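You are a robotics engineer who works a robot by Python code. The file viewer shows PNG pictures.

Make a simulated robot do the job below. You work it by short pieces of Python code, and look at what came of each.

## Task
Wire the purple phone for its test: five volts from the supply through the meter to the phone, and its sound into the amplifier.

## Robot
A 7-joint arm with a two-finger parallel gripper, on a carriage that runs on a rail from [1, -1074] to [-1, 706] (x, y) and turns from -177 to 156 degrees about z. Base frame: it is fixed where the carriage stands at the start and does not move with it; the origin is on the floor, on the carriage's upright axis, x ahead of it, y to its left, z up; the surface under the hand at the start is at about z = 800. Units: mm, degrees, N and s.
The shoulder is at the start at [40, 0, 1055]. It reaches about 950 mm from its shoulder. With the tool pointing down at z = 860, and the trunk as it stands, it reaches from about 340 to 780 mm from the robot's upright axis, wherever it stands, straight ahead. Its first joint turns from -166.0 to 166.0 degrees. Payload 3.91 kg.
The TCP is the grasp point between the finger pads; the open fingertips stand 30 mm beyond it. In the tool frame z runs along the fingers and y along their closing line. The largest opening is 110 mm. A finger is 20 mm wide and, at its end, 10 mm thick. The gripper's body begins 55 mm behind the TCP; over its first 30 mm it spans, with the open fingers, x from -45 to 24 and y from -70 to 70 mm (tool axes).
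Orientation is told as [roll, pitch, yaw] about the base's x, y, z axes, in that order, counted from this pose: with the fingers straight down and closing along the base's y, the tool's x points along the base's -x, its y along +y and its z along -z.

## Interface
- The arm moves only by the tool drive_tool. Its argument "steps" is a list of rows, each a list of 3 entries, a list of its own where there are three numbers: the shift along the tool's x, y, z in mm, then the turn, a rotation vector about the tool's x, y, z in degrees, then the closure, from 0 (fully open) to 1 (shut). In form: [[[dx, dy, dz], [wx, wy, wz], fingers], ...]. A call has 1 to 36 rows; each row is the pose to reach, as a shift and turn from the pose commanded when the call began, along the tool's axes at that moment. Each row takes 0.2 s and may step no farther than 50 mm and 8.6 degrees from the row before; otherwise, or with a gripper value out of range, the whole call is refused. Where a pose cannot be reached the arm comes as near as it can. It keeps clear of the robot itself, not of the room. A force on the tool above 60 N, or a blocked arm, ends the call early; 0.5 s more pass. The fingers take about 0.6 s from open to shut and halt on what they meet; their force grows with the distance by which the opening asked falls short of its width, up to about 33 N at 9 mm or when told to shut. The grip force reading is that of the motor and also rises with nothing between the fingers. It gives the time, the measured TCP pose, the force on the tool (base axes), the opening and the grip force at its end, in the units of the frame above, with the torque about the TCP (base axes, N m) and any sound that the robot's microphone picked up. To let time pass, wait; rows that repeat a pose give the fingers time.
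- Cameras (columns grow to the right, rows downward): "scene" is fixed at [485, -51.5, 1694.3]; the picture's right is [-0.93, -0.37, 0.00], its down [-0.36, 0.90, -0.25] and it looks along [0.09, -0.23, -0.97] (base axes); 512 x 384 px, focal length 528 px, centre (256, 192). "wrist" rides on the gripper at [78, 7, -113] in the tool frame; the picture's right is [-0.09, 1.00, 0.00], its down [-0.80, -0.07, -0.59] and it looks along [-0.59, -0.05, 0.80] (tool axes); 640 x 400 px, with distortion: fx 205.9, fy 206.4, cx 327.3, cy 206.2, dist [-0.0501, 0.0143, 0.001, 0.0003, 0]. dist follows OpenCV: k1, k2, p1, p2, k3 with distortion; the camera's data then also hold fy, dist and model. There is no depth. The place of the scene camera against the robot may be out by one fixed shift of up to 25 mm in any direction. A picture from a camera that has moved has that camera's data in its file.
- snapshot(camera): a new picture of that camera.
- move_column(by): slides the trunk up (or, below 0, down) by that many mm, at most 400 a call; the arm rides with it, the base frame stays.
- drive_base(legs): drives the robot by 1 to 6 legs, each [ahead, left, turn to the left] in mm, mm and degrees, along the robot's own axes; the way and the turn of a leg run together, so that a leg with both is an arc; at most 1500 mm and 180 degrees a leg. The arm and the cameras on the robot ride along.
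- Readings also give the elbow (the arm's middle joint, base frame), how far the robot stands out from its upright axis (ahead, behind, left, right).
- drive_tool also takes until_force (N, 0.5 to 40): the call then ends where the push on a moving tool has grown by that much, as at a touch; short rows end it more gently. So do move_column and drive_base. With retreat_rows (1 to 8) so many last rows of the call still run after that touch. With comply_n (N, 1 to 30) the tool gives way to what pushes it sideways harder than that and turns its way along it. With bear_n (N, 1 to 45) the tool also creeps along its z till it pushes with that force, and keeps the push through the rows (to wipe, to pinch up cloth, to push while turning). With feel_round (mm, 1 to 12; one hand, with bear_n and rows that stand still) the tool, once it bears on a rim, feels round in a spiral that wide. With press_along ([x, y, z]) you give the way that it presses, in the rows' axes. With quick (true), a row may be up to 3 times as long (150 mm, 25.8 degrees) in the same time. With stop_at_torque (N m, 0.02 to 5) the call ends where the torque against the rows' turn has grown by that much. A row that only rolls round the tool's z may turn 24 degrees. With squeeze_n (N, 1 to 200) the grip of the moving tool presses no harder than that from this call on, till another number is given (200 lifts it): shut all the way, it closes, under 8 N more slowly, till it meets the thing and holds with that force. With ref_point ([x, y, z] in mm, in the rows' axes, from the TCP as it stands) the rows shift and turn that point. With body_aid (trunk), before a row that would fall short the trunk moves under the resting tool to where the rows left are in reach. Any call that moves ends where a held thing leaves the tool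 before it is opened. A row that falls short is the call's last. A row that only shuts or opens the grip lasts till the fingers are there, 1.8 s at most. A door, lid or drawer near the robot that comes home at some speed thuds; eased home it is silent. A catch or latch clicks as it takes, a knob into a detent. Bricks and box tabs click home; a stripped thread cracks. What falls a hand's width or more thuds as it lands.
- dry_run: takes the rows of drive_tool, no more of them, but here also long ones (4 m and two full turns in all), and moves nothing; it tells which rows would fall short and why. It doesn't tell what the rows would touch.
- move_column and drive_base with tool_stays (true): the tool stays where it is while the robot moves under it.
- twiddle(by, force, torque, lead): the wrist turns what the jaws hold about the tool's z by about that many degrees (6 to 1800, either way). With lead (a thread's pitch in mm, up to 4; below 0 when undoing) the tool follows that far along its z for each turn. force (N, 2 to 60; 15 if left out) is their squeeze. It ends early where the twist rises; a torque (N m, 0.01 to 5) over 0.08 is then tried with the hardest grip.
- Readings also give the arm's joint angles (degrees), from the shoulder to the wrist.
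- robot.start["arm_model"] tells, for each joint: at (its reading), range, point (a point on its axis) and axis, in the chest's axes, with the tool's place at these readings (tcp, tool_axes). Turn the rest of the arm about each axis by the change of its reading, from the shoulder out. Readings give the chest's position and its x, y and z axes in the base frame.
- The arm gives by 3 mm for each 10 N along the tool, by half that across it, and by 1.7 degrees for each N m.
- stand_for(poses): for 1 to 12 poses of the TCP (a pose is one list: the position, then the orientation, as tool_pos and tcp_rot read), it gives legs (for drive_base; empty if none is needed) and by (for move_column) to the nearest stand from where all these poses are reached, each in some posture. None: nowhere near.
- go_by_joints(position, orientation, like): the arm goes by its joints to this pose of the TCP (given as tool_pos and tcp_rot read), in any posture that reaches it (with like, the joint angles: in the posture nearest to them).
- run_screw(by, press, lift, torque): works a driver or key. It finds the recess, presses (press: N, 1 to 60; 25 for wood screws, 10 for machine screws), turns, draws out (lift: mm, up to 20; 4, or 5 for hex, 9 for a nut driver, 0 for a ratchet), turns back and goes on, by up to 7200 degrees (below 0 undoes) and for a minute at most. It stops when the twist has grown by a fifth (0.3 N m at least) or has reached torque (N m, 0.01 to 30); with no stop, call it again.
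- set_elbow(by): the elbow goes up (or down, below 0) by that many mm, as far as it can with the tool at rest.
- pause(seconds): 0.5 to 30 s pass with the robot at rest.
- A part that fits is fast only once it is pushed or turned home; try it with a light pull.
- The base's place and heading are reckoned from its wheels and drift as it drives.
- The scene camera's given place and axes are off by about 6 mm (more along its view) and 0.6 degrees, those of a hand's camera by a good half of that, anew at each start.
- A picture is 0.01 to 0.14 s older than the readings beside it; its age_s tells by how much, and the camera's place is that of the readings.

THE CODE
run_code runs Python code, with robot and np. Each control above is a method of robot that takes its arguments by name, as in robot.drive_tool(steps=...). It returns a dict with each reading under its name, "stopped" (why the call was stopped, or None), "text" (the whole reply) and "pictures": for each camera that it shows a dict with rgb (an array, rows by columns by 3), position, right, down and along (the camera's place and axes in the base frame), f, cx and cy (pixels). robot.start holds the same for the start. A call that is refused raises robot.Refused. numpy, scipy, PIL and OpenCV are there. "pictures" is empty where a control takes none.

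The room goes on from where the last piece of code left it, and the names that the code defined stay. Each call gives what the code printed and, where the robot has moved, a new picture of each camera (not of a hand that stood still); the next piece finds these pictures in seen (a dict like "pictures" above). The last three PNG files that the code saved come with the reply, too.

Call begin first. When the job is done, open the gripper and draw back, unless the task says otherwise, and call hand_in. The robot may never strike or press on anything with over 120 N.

Request:
begin()

```text
The code runs in /workdir/runs/start0.
t: 0.0
tool_pos: [347.4, -224.0, 1168.7]
tcp_rot: [0.0, 0.0, 0.0]
force: [-0.1, 0.5, 0.0]
moment: [0.01, -0.02, -0.05]
opening: 109.9
finger_force: 0.1
joint angles: [-7.0, -2.9, -41.5, 108.0, -2.0, 74.2, -33.9]
elbow: [50.1, -22.3, 1439.1]
trunk travel left (down, up): [-500.0, 90.0]
robot x, y, heading: [-1.5, 3.1, -0.1]
stands out: [401.0, 209.0, 916.0, 1284.0]
chest position: [-0.1, -0.1, 1055.4]
chest axes: [[1.0, 0.0, 0.0], [0.0, 1.0, 0.0], [0.0, 0.0, 1.0]]
at 0 s; pictures: scene, wrist
```

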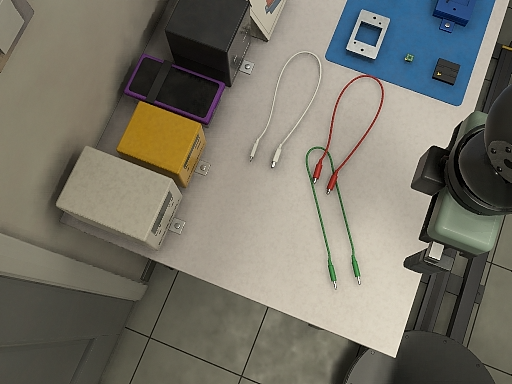

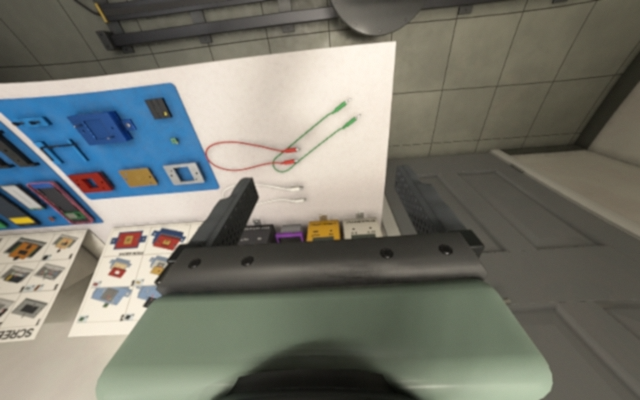

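```python
from PIL import Image
import cv2
print({k:v for k,v in robot.start.items() if k not in('pictures','text')})
for k,p in robot.start['pictures'].items():
    print(k,{a:b for a,b in p.items() if a!='rgb'})
sc=robot.start['pictures']['scene']['rgb']
Image.fromarray(sc).resize((1536,1152),Image.LANCZOS).save('s.png')
w=robot.start['pictures']['wrist']['rgb']
Image.fromarray(w).resize((1600,1000),Image.LANCZOS).save('w.png')
print([m for m in dir(robot) if not m.startswith('_')])
```

```text
{'stopped': None, 't': 0.0, 'tool_pos': [347.4, -224.0, 1168.7], 'tcp_rot': [0.0, 0.0, 0.0], 'force': [-0.1, 0.5, 0.0], 'moment': [0.01, -0.02, -0.05], 'opening': 109.9, 'finger_force': 0.1, 'joint angles': [-7.0, -2.9, -41.5, 108.0, -2.0, 74.2, -33.9], 'elbow': [50.1, -22.3, 1439.1], 'trunk travel left (down, up)': [-500.0, 90.0], 'robot x, y, heading': [-1.5, 3.1, -0.1], 'stands out': [401.0, 209.0, 916.0, 1284.0], 'chest position': [-0.1, -0.1, 1055.4], 'chest axes': [[1.0, 0.0, 0.0], [0.0, 1.0, 0.0], [0.0, 0.0, 1.0]], 'arm_model': {'at': [-6.98, -2.86, -41.5, 107.99, -1.97, 74.17, -33.94], 'range': [[-164.0, 164.0], [-84.0, 118.0], [-147.0, 147.0], [2.0, 147.0], [-164.0, 164.0], [-115.0, 115.0], [-172.0, 172.0]], 'point': [[40.0, 0.0, -160.0], [40.0, 0.0, 0.0], [34.3, -0.7, 113.9], [52.3, -23.7, 380.9], [152.0, -92.5, 385.9], [347.4, -224.0, 319.1], [347.4, -224.0, 249.1]], 'axis': [[0.0, 0.0, -1.0], [-0.1214, 0.9926, 0.0], [-0.0496, -0.0061, 0.9988], [0.5659, 0.8238, 0.0331], [0.7981, -0.5373, -0.2728], [0.5585, 0.8295, 0.0], [0.0, 0.0, -1.0]], 'slides': [False, False, False, False, False, False, False], 'tcp': [347.4, -224.0, 114.1], 'tool_axes': [[-1.0, 0.0001, 0.0], [0.0001, 1.0, 0.0], [0.0, 0.0, -1.0]]}}
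scene {'position': array([ 485. ,  -51.5, 1694.3]), 'right': array([-0.9277, -0.3734,  0.    ]), 'down': array([-0.3618,  0.8987, -0.2477]), 'along': array([ 0.0925, -0.2298, -0.9688]), 'f': 527.5, 'cx': 256.0, 'cy': 192.0, 'age_s': 0.103}
wrist {'position': array([ 269.4, -217.7, 1281.2]), 'right': array([0.087 , 0.9962, 0.001 ]), 'down': array([ 0.801 , -0.0706,  0.5946]), 'along': array([ 0.5924, -0.0509, -0.8041]), 'f': 205.9, 'cx': 327.3, 'cy': 206.2, 'fy': 206.4, 'dist': array([-0.0501,  0.0143,  0.001 ,  0.0003,  0.    ]), 'model': 'radial', 'age_s': 0.046}
['Refused', 'start']
at 0 s; pictures: s.png, w.png
```

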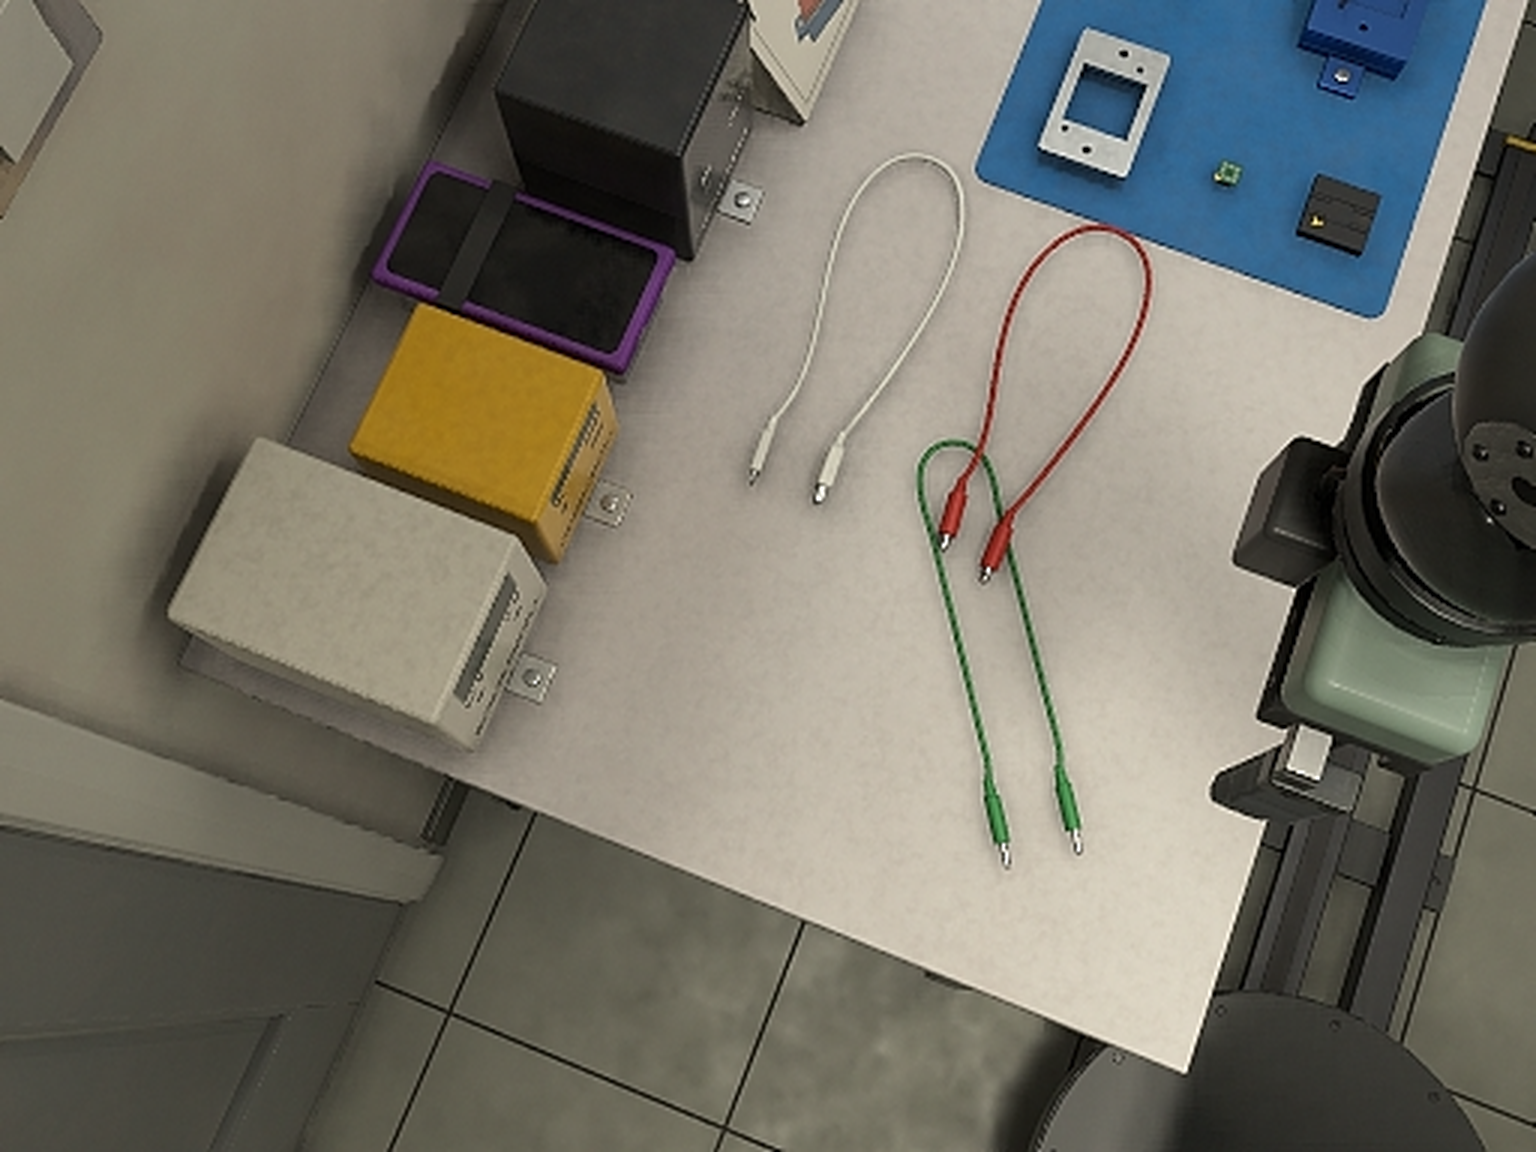

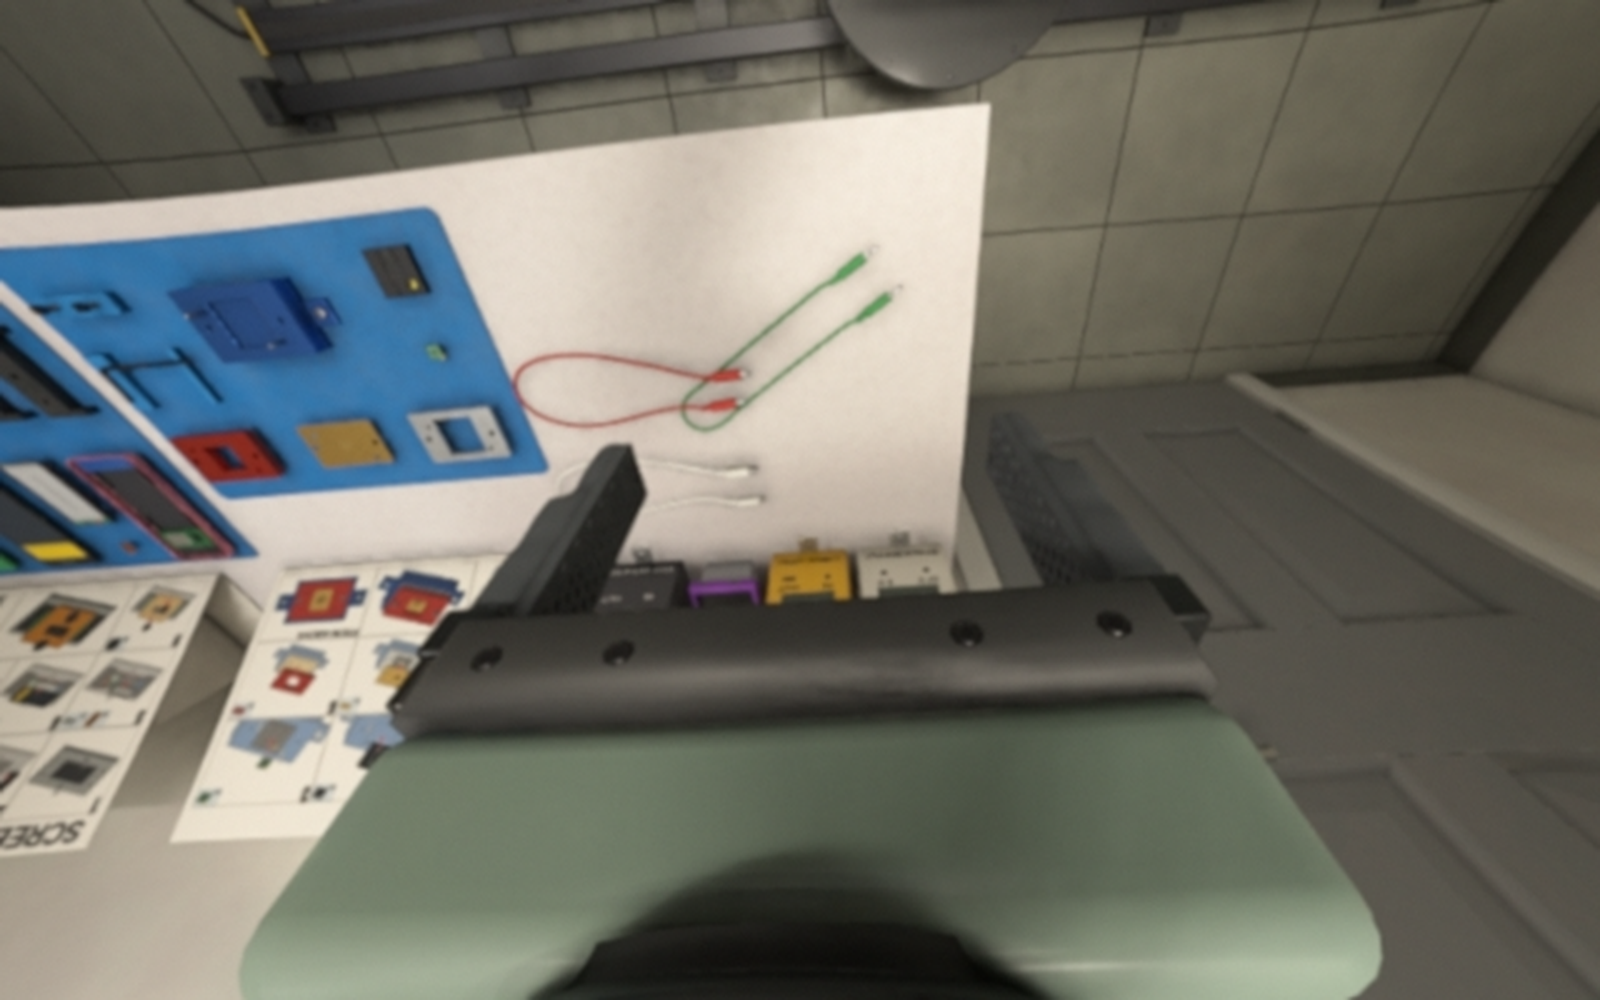

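```python
from scipy.spatial.transform import Rotation as Rot
np.set_printoptions(precision=2,suppress=True)
R0=np.diag([-1.,1,-1])
def rpy2R(r): return Rot.from_euler('xyz',r,degrees=True).as_matrix()@R0
def R2rpy(R): return Rot.from_matrix(R@R0.T).as_euler('xyz',degrees=True)
def ray(p,u,v):
    if 'dist' in p:
        K=np.array([[p['f'],0,p['cx']],[0,p['fy'],p['cy']],[0,0,1]])
        x,y=cv2.undistortPointsIter(np.array([[[u,v]]],float),K,np.array(p['dist']),None,None,(3,100,1e-9))[0,0]
    else:
        x=(u-p['cx'])/p['f'];y=(v-p['cy'])/p['f']
    d=np.array(p['along'])+x*np.array(p['right'])+y*np.array(p['down'])
    return np.array(p['position'],float),d/np.linalg.norm(d)
def onz(p,u,v,z):
    o,d=ray(p,u,v);return o+d*(z-o[2])/d[2]
def onx(p,u,v,x):
    o,d=ray(p,u,v);return o+d*(x-o[0])/d[0]
def proj(p,X):
    X=np.atleast_2d(np.array(X,float))-p['position']
    c=np.c_[X@p['right'],X@p['down'],X@p['along']]
    x=c[:,0]/c[:,2];y=c[:,1]/c[:,2]
    if 'dist' in p:
        k1,k2,p1,p2,k3=p['dist'];r2=x*x+y*y;f=1+k1*r2+k2*r2*r2
        x,y=x*f+2*p1*x*y+p2*(r2+2*x*x),y*f+p1*(r2+2*y*y)+2*p2*x*y
        return np.c_[x*p['f']+p['cx'],y*p['fy']+p['cy']].squeeze()
    return np.c_[x*p['f']+p['cx'],y*p['f']+p['cy']].squeeze()
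def tri(obs):
    A=np.zeros((3,3));b=np.zeros(3)
    for p,u,v in obs:
        o,d=ray(p,u,v);M=np.eye(3)-np.outer(d,d);A+=M;b+=M@o
    X=np.linalg.solve(A,b)
    return X,[np.round(proj(p,X)-[u,v],1) for p,u,v in obs]
S0=robot.start['pictures']['scene'];W0=robot.start['pictures']['wrist']
for n,(u,v) in dict(g1=(1005,860),g1b=(990,785),g2=(1077,848),g2b=(1063,770),r1=(945,545),r2=(985,578),w1=(753,480),w2=(820,498),corner=(1187,1072),corner2=(180,662),tab1=(532,678),tab2=(609,503),tab3=(742,200),s1=(470,750),s2=(548,590),m1=(557,562),m2=(620,432),a1=(690,260)).items():
    print(n,onz(S0,u/3,v/3,800))
for n,(u,v) in dict(g1=(897,288),g2=(873,248),r1=(740,403),r2=(745,373),w1=(762,499),w2=(755,470),corner=(990,103),tab1=(900,538),tab2=(808,544),tab3=(641,555)).items():
    print(n,onz(W0,u/2.5,v/2.5,800))
```

```text
g1 [ 386.71 -161.33  800.  ]
g1b [ 408.72 -197.49  800.  ]
g2 [ 351.63 -182.58  800.  ]
g2b [ 373.31 -220.87  800.  ]
r1 [ 481.13 -319.78  800.  ]
r2 [ 452.55 -309.76  800.  ]
w1 [ 600.56 -314.77  800.  ]
w2 [ 559.65 -319.22  800.  ]
corner [257.22 -91.66 800.  ]
corner2 [865.15 -89.94 800.  ]
tab1 [ 673.46 -157.02  800.  ]
tab2 [ 674.06 -269.84  800.  ]
tab3 [ 675.37 -481.18  800.  ]
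s1 [ 689.19 -105.97  800.  ]
s2 [ 686.03 -208.02  800.  ]
m1 [ 687.98 -225.4   800.  ]
m2 [ 685.53 -312.96  800.  ]
a1 [ 689.74 -431.71  800.  ]
g1 [ 381.24 -157.09  800.  ]
g2 [ 347.08 -177.35  800.  ]
r1 [ 477.3  -314.26  800.  ]
r2 [ 446.84 -304.    800.  ]
w1 [ 595.12 -309.81  800.  ]
w2 [ 556.38 -311.64  800.  ]
corner [254.51 -87.41 800.  ]
tab1 [ 665.98 -153.12  800.  ]
tab2 [ 665.52 -264.27  800.  ]
tab3 [ 665.06 -472.35  800.  ]
at 0 s; pictures: none, as the robot has not moved
```

```python
ST=dict(last=robot.start,g=0.0)
def cur():
    l=ST['last'];return np.array(l['tool_pos'],float),rpy2R(l['tcp_rot'])
def show(r):
    print({k:r.get(k) for k in('stopped','t','tool_pos','tcp_rot','force','moment','opening','finger_force','joint angles')})
    for ln in r['text'].split('\n'):
        if any(w in ln.lower() for w in('sound','heard','click','thud','short','microphone')): print('   >>',ln)
def mkrows(way,step=40,astep=7,g=None):
    p0,Ra=cur();rows=[];pp,Rp=p0,Ra
    g=ST['g'] if g is None else g
    for (p,R) in way:
        p=pp if p is None else np.array(p,float);R=Rp if R is None else R
        rv=Rot.from_matrix(Rp.T@R).as_rotvec()
        n=int(max(1,np.ceil(np.linalg.norm(p-pp)/step),np.ceil(np.degrees(np.linalg.norm(rv))/astep)))
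        for i in range(1,n+1):
            q=pp+(p-pp)*i/n;Q=Rp@Rot.from_rotvec(rv*i/n).as_matrix()
            rows.append([(Ra.T@(q-p0)).tolist(),Rot.from_matrix(Ra.T@Q).as_rotvec(degrees=True).tolist(),g])
        pp,Rp=p,R
    return rows
def go(p=None,R=None,step=40,astep=7,g=None,hold=0,quiet=False,**kw):
    if g is not None: ST['g']=g
    p0,Ra=cur()
    p=p0 if p is None else np.array(p,float);R=Ra if R is None else R
    while True:
        rows=mkrows([(p,R)],step,astep)
        more=len(rows)+hold>36
        rows=rows[:30] if more else rows+[rows[-1]]*hold
        r=robot.drive_tool(steps=rows,**kw);ST['last']=r
        if not more or r['stopped']:break
    if not quiet or r['stopped']:show(r)
    return r
def dry(p,R):
    r=robot.dry_run(steps=mkrows([(p,R)],200,30));print(r['text'])
def Ry(t,yaw=0): return rpy2R([0,-t,yaw])
print(Ry(45))
def snap(c='wrist'):
    r=robot.snapshot(camera=c);return r['pictures'][c]
def save(p,name,box=None,s=3,flip=False):
    im=Image.fromarray(p['rgb'])
    if box: im=im.crop(box)
    im=im.resize((int(im.width*s),int(im.height*s)),Image.BICUBIC)
    if flip: im=im.rotate(180)
    im.save(name)
dry([600,-300,960],Ry(40))
dry([650,-160,860],Ry(30))
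dry([650,-480,860],Ry(30))
```

```text
[[-0.71  0.    0.71]
 [ 0.    1.    0.  ]
 [-0.71  0.   -0.71]]
every row is in reach
every row is in reach
every row is in reach
at 0 s; pictures: scene, wrist
```

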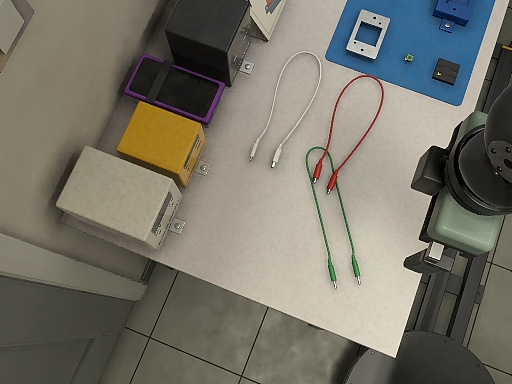

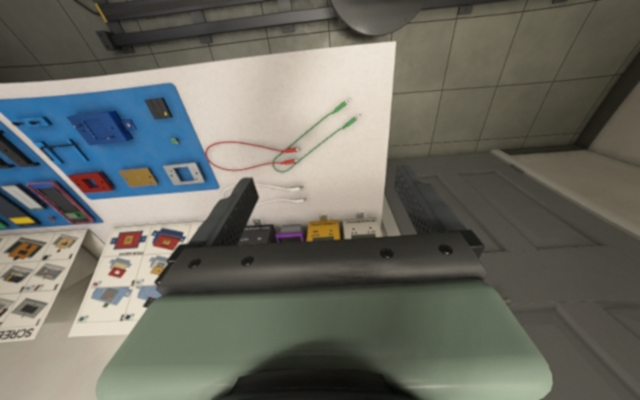

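```python
r=go([590,-300,950],Ry(40),hold=2)
P=snap();save(P,'w.png',(0,0,640,260),2.5,True)
```

```text
{'stopped': None, 't': 2.5, 'tool_pos': [590.3, -300.9, 948.8], 'tcp_rot': [0.0, -40.0, -0.1], 'force': [0.7, -0.3, -0.3], 'moment': [-0.01, -0.01, -0.03], 'opening': 109.9, 'finger_force': 0.0, 'joint angles': [24.1, 35.0, -15.1, 103.8, 80.2, 30.0, -102.7]}
at 2 s; pictures: scene, wrist, w.png
```

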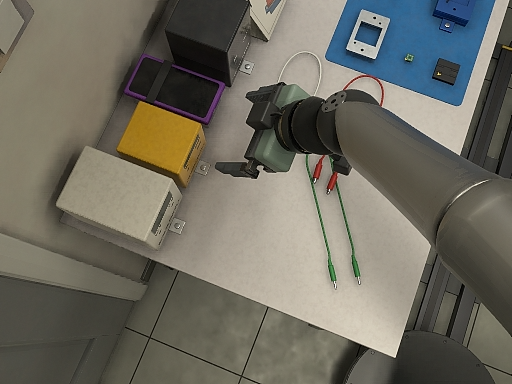

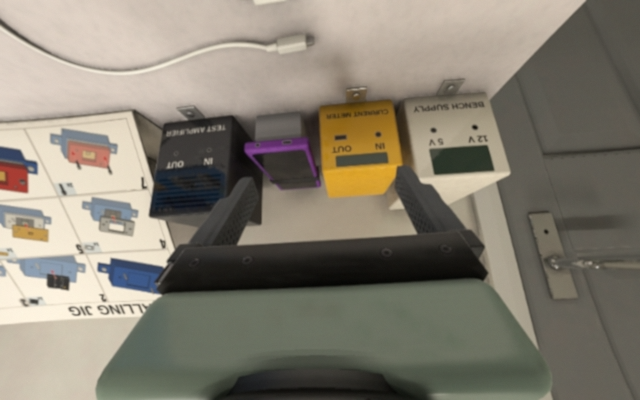

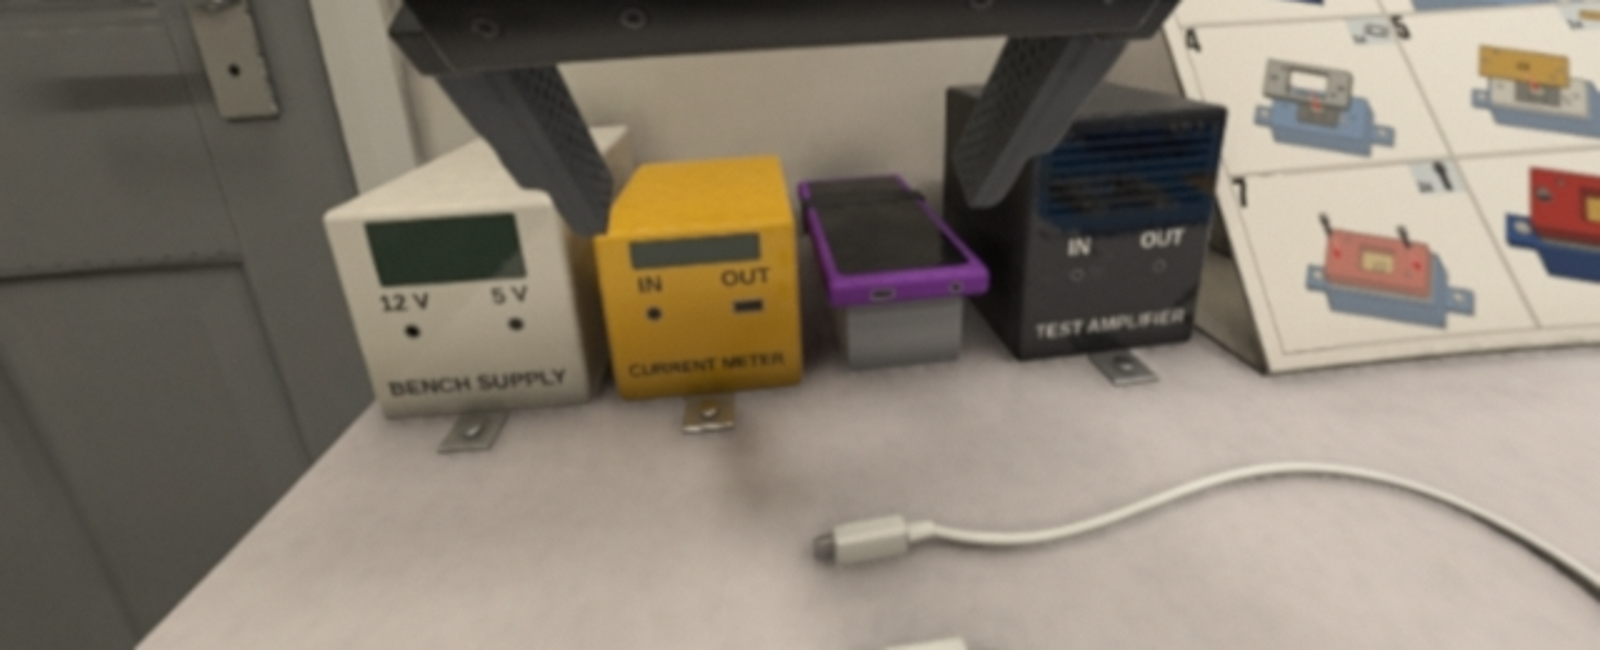

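```python
import pickle,time
VIEWS=[]
def rec(tag=''):
    r=robot.snapshot(camera='wrist');p=dict(r['pictures']['wrist']);
    l=ST['last']
    p['tp']=np.array(r.get('tool_pos',l['tool_pos']),float);p['tR']=rpy2R(r.get('tcp_rot',l['tcp_rot']));p['tag']=tag
    VIEWS.append(p);return p
r=robot.snapshot(camera='wrist');print(r['text'],list(r.keys()))
rec('ov')
for i,(y,t) in enumerate([(-210,38),(-320,38),(-440,38)]):
    go([630,y,885],Ry(t),hold=3)
    p=rec('f%d'%i);save(p,'f%d.png'%i,(120,40,520,250),4,True)
```

```text
taken ['stopped', 'text', 'taken', 'pictures']
{'stopped': None, 't': 3.7, 'tool_pos': [629.0, -208.8, 886.1], 'tcp_rot': [-0.2, -38.2, 0.0], 'force': [0.5, -0.2, 0.1], 'moment': [0.01, -0.02, -0.02], 'opening': 109.9, 'finger_force': 0.0, 'joint angles': [17.1, 40.0, -9.1, 105.9, 96.9, 19.3, -113.1]}
{'stopped': None, 't': 5.0, 'tool_pos': [629.5, -318.8, 884.4], 'tcp_rot': [0.2, -37.6, 0.1], 'force': [0.3, -0.6, -0.1], 'moment': [0.03, -0.02, 0.01], 'opening': 109.9, 'finger_force': 0.0, 'joint angles': [24.1, 46.8, -14.8, 92.8, 78.9, 29.7, -99.2]}
{'stopped': None, 't': 6.5, 'tool_pos': [629.8, -441.0, 885.3], 'tcp_rot': [-0.1, -38.1, 0.2], 'force': [0.1, -0.1, -0.9], 'moment': [-0.01, 0.0, 0.0], 'opening': 109.9, 'finger_force': 0.1, 'joint angles': [32.1, 57.0, -20.0, 72.7, 70.8, 42.0, -91.0]}
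at 7 s; pictures: scene, wrist, f0.png, f1.png, f2.png
```

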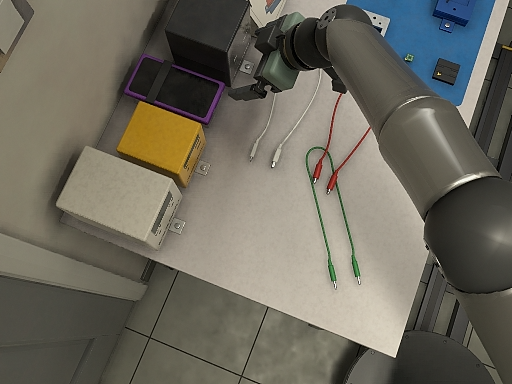

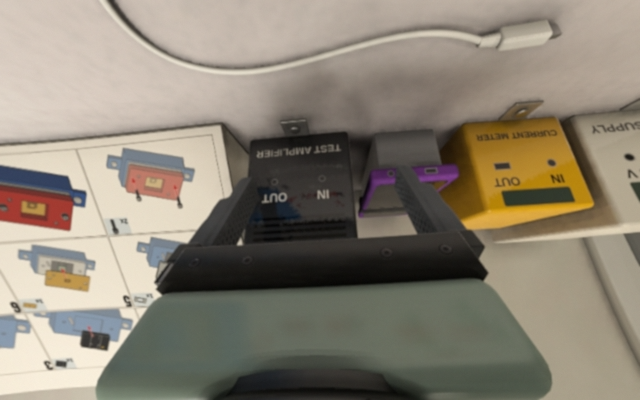

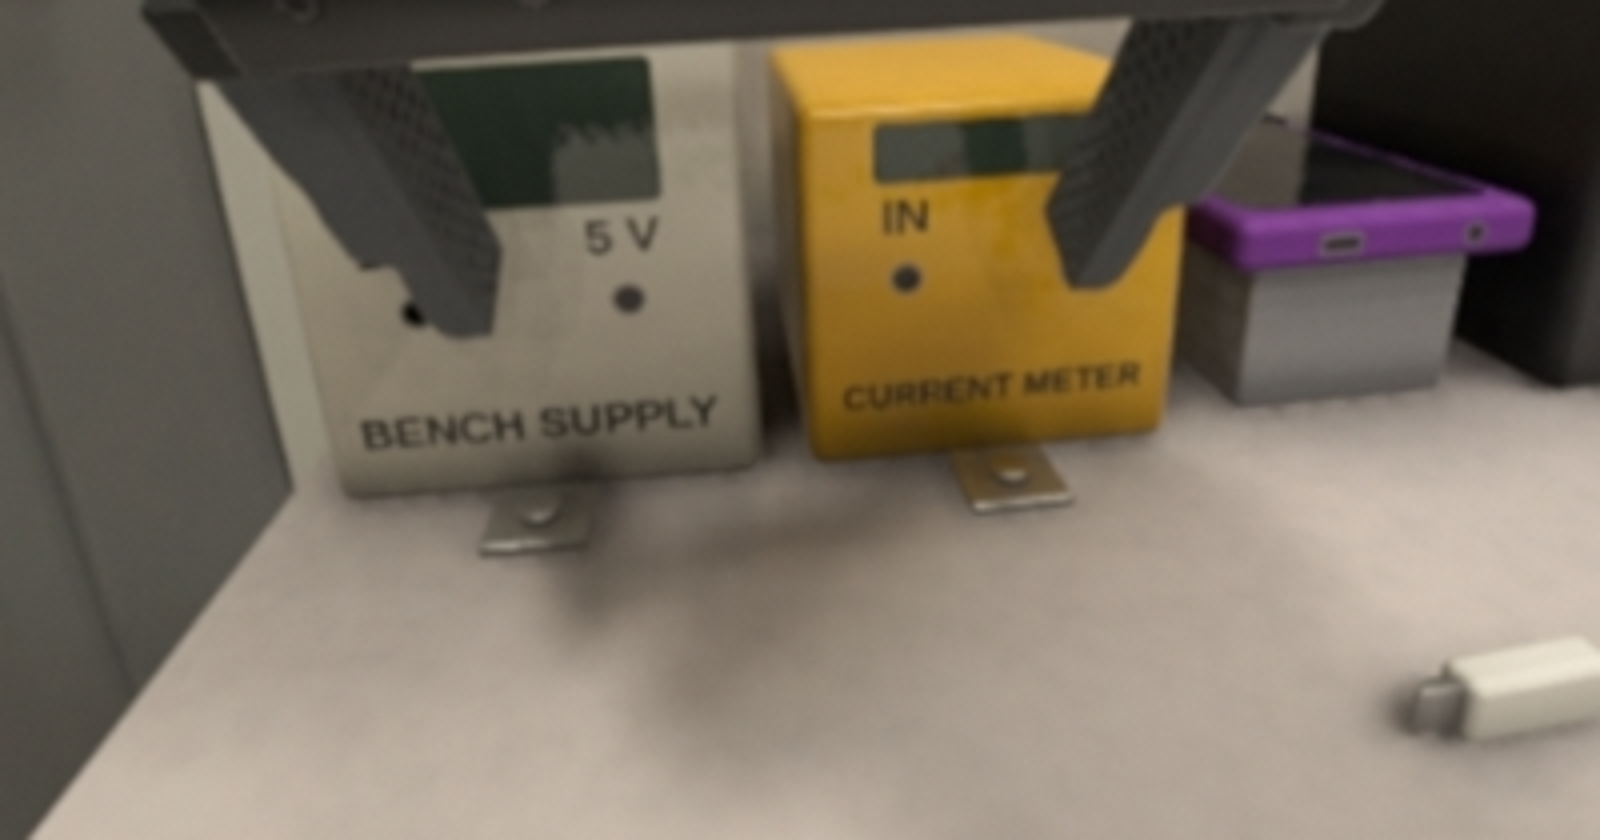

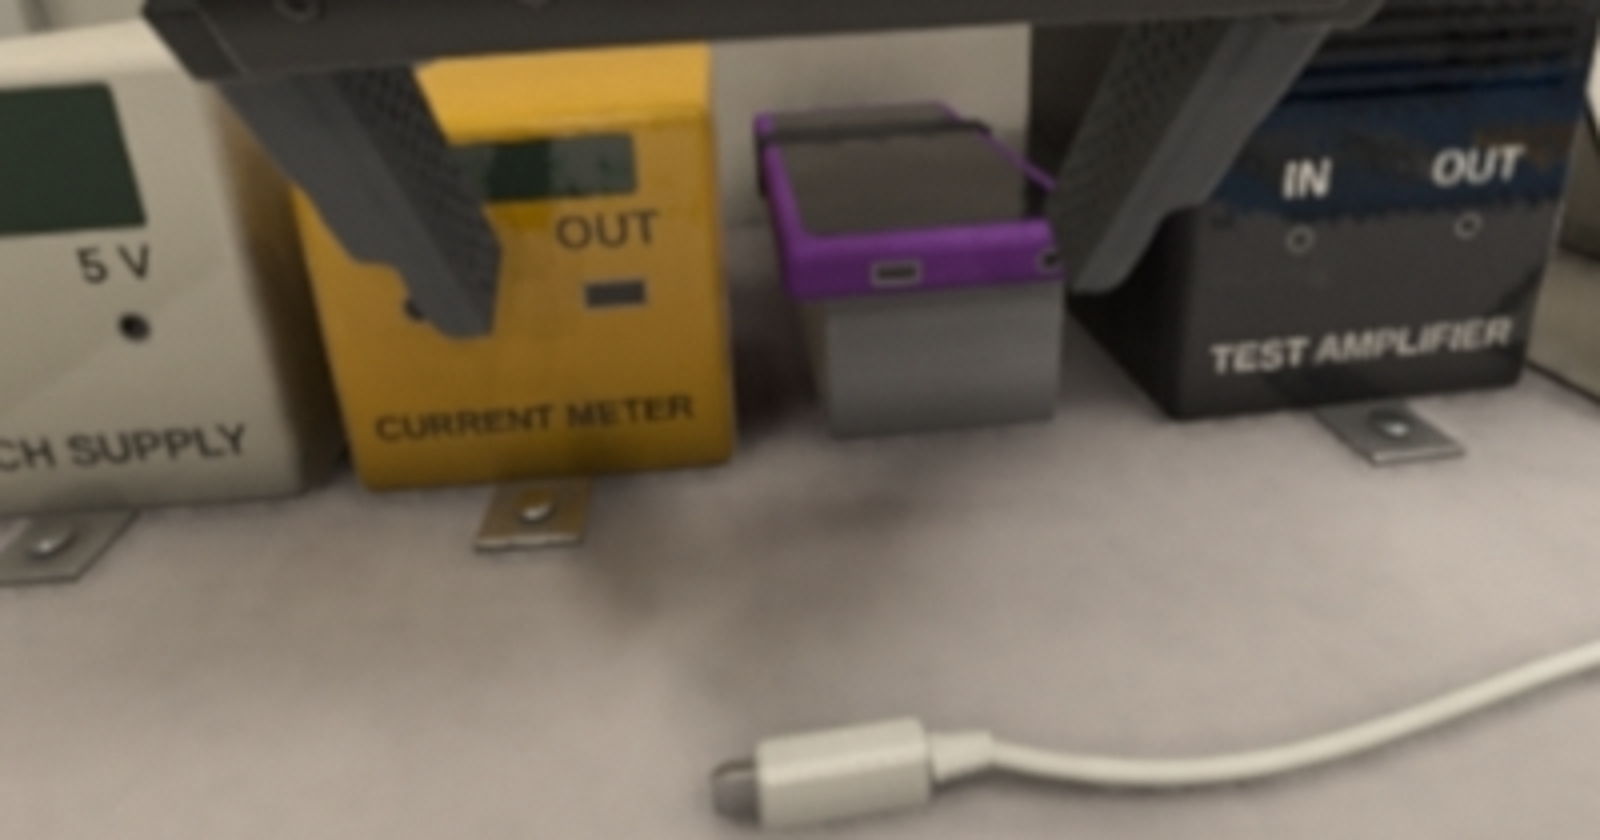

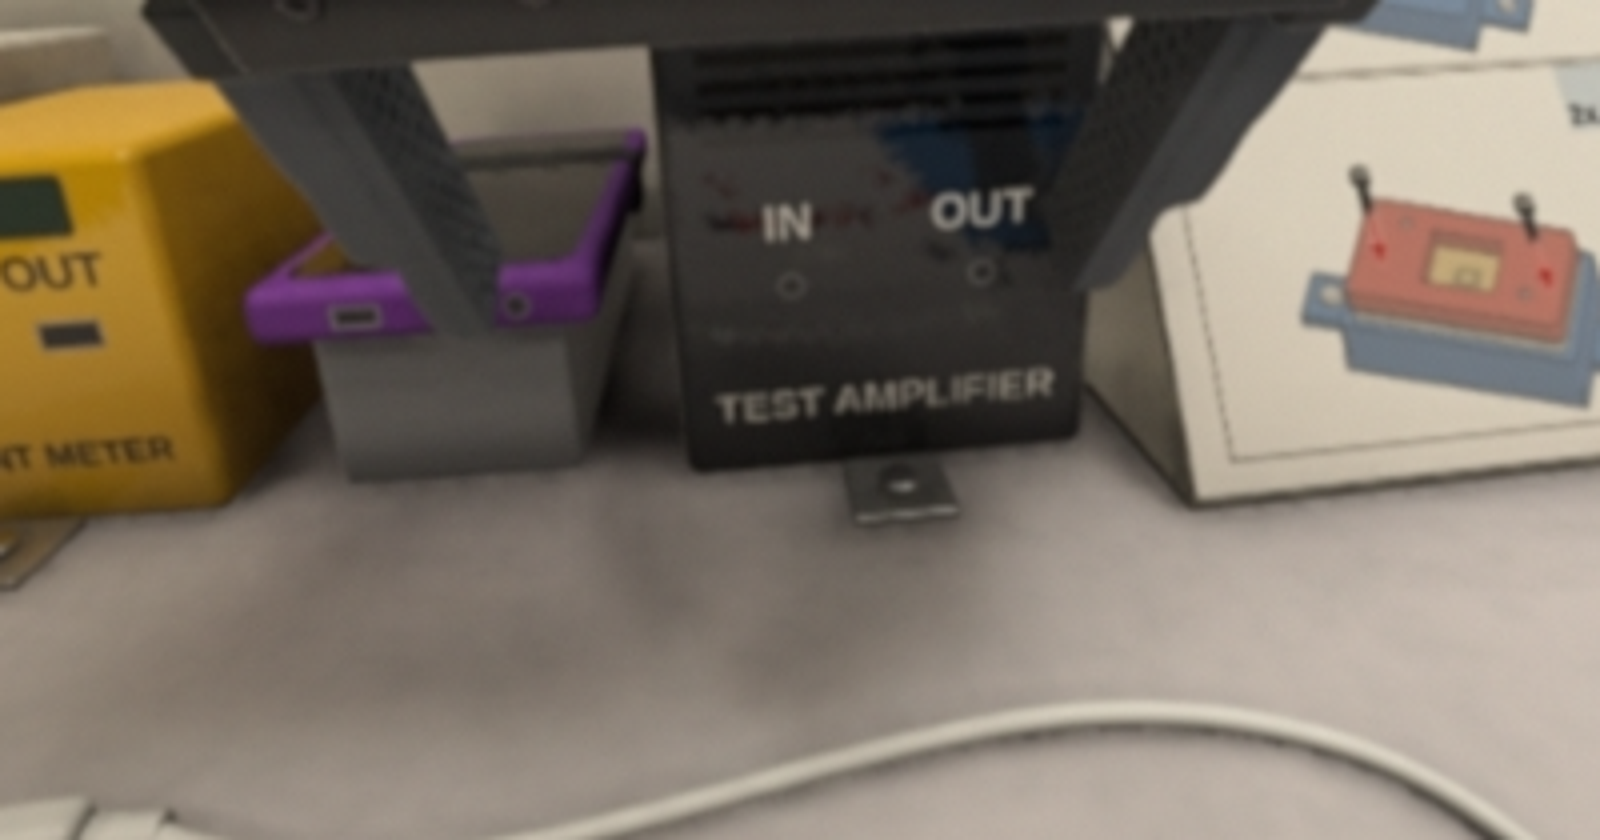

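```python
def Rz(a): return Rot.from_euler('z',a,degrees=True).as_matrix()
L=[([600,-400,920],Ry(35,25)),([620,-360,905],Ry(15,0)),([600,-300,910],Ry(35,-35)),([600,-270,925],Ry(40)@Rz(35)),([600,-270,925],Ry(40)@Rz(-35)),([620,-240,905],Ry(15,0)),([610,-220,900],Ry(35,25)),([640,-280,890],Ry(55,0))]
for i,(p,R) in enumerate(L):
    go(p,R,hold=3,quiet=True);print(ST['last']['joint angles'])
    rec('c%d'%i)
ims=[v['rgb'][:260] for v in VIEWS[-8:]]
Image.fromarray(np.vstack([np.hstack(ims[i:i+2]) for i in range(0,8,2)])).save('m.png')
```

```text
[34.0, 52.8, -18.6, 73.1, 59.5, 57.7, -103.5]
[14.8, 55.5, -35.2, 73.0, 48.3, 53.4, -61.9]
[2.4, 42.0, -32.3, 103.2, 72.5, 13.5, -54.1]
[19.7, 37.0, -16.2, 105.9, 89.6, 28.1, -74.8]
[19.7, 37.0, -16.3, 105.5, 88.1, 28.4, -142.5]
[-2.6, 49.4, -41.5, 89.3, 53.2, 47.1, -60.2]
[15.7, 42.5, -19.8, 98.9, 72.7, 42.8, -111.1]
[22.7, 46.1, -13.5, 103.9, 123.0, 39.0, -140.6]
at 21 s; pictures: scene, wrist, m.png
```

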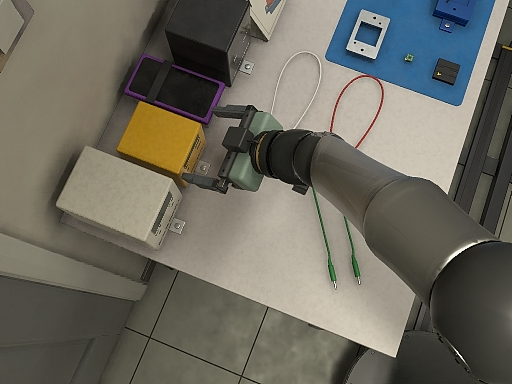

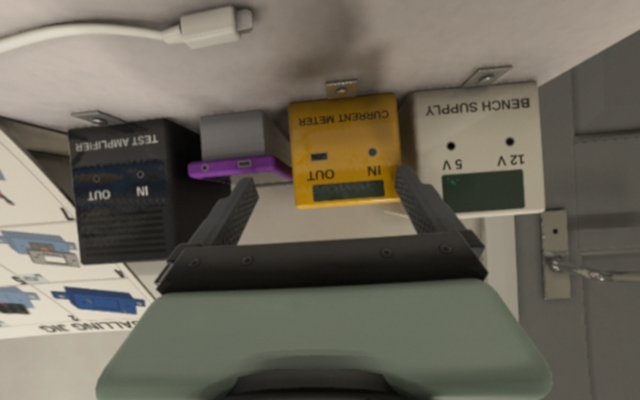

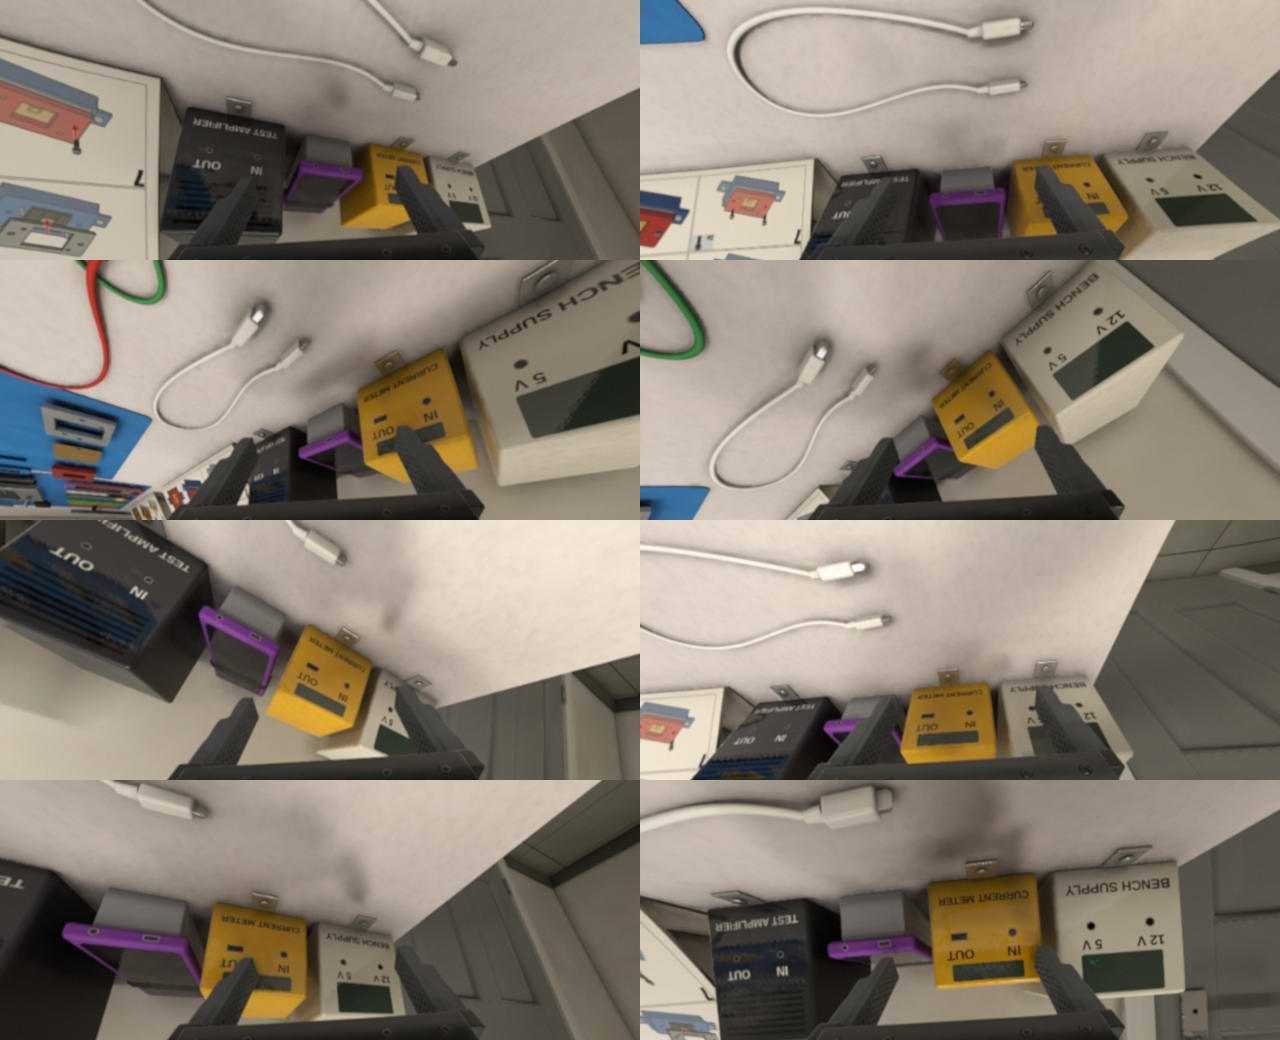

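```python
def unfl(x,y,box=(120,40,520,250),s=4): return (box[2]-x/s-0.5,box[3]-y/s-0.5)
V=VIEWS
obs={'12V':[(V[11],509.5,141.5),(V[5],558,176.5),(V[10],380.5,187)],
'5V':[(V[1],*unfl(628,298)),(V[2],*unfl(133,326)),(V[11],451,146)],
'mIN':[(V[1],*unfl(906,278)),(V[11],372.5,152),(V[3],551,162)],
'mOUT':[(V[2],*unfl(615,294)),(V[3],*unfl(70,335)),(V[11],319,156)],
'pC':[(V[1],*unfl(1341,243)),(V[2],*unfl(896,271)),(V[3],*unfl(355,317))],
'pJ':[(V[1],*unfl(1475,232)),(V[3],*unfl(516,304)),(V[11],205,167)],
'aIN':[(V[2],*unfl(1299,239)),(V[3],*unfl(790,286)),(V[11],140,174)],
'aOUT':[(V[2],*unfl(1467,224)),(V[3],*unfl(981,271))]}
SK={}
for k,o in obs.items():
    SK[k],e=tri(o);print(k,SK[k],e)
def patch(p,c,a,b,half=(12,12),res=0.2):
    nu,nv=int(2*half[0]/res)+1,int(2*half[1]/res)+1
    uu,vv=np.meshgrid(np.linspace(-half[0],half[0],nu),np.linspace(-half[1],half[1],nv))
    X=np.array(c,float)+uu.reshape(-1,1)*np.array(a,float)+vv.reshape(-1,1)*np.array(b,float)
    q=proj(p,X).astype(np.float32)
    return cv2.remap(p['rgb'],q[:,0].reshape(nv,nu),q[:,1].reshape(nv,nu),cv2.INTER_CUBIC)
def sheet(V,name='m.png'):
    Image.fromarray(np.vstack([np.hstack([patch(v,SK[k],[0,-1,0],[0,0,-1]) for v in V]) for k in SK])).save(name)
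sheet(V)
for v in V[:3]:
    print(v['tR'].T@(v['position']-v['tp']),v['tR'].T@v['right'],v['tR'].T@v['along'])
```

```text
12V [ 672.91 -129.34  851.71] [array([-0.7,  0.2]), array([1.5, 0.8]), array([-0.2, -1.1])]
5V [ 671.95 -177.55  851.7 ] [array([ 0. , -0.2]), array([0.3, 0.3]), array([-0.3, -0. ])]
mIN [ 672.68 -241.48  851.26] [array([ 0.2, -0.1]), array([-0.4,  0. ]), array([0.2, 0.1])]
mOUT [ 672.9  -285.38  850.78] [array([-0.1,  0.6]), array([ 0. , -0.7]), array([0.2, 0.2])]
pC [ 673.01 -349.85  850.88] [array([ 0.3, -0.2]), array([-0.5,  0.5]), array([ 0.3, -0.3])]
pJ [ 673.5  -386.51  850.77] [array([ 0.4, -0. ]), array([-0.1, -0.6]), array([-0.1,  0.8])]
aIN [ 673.67 -448.96  850.14] [array([-0.8,  0.7]), array([ 0.2, -0.7]), array([ 0.8, -0.1])]
aOUT [ 675.97 -494.89  849.2 ] [array([0.1, 0.6]), array([-0. , -0.6])]
[  79.12    5.67 -113.26] [-0.09  1.    0.  ] [-0.59 -0.05  0.8 ]
[  77.95    7.1  -113.29] [-0.09  1.   -0.  ] [-0.59 -0.05  0.8 ]
[  77.11    6.92 -111.74] [-0.09  1.    0.  ] [-0.59 -0.05  0.81]
at 21 s; pictures: m.png
```

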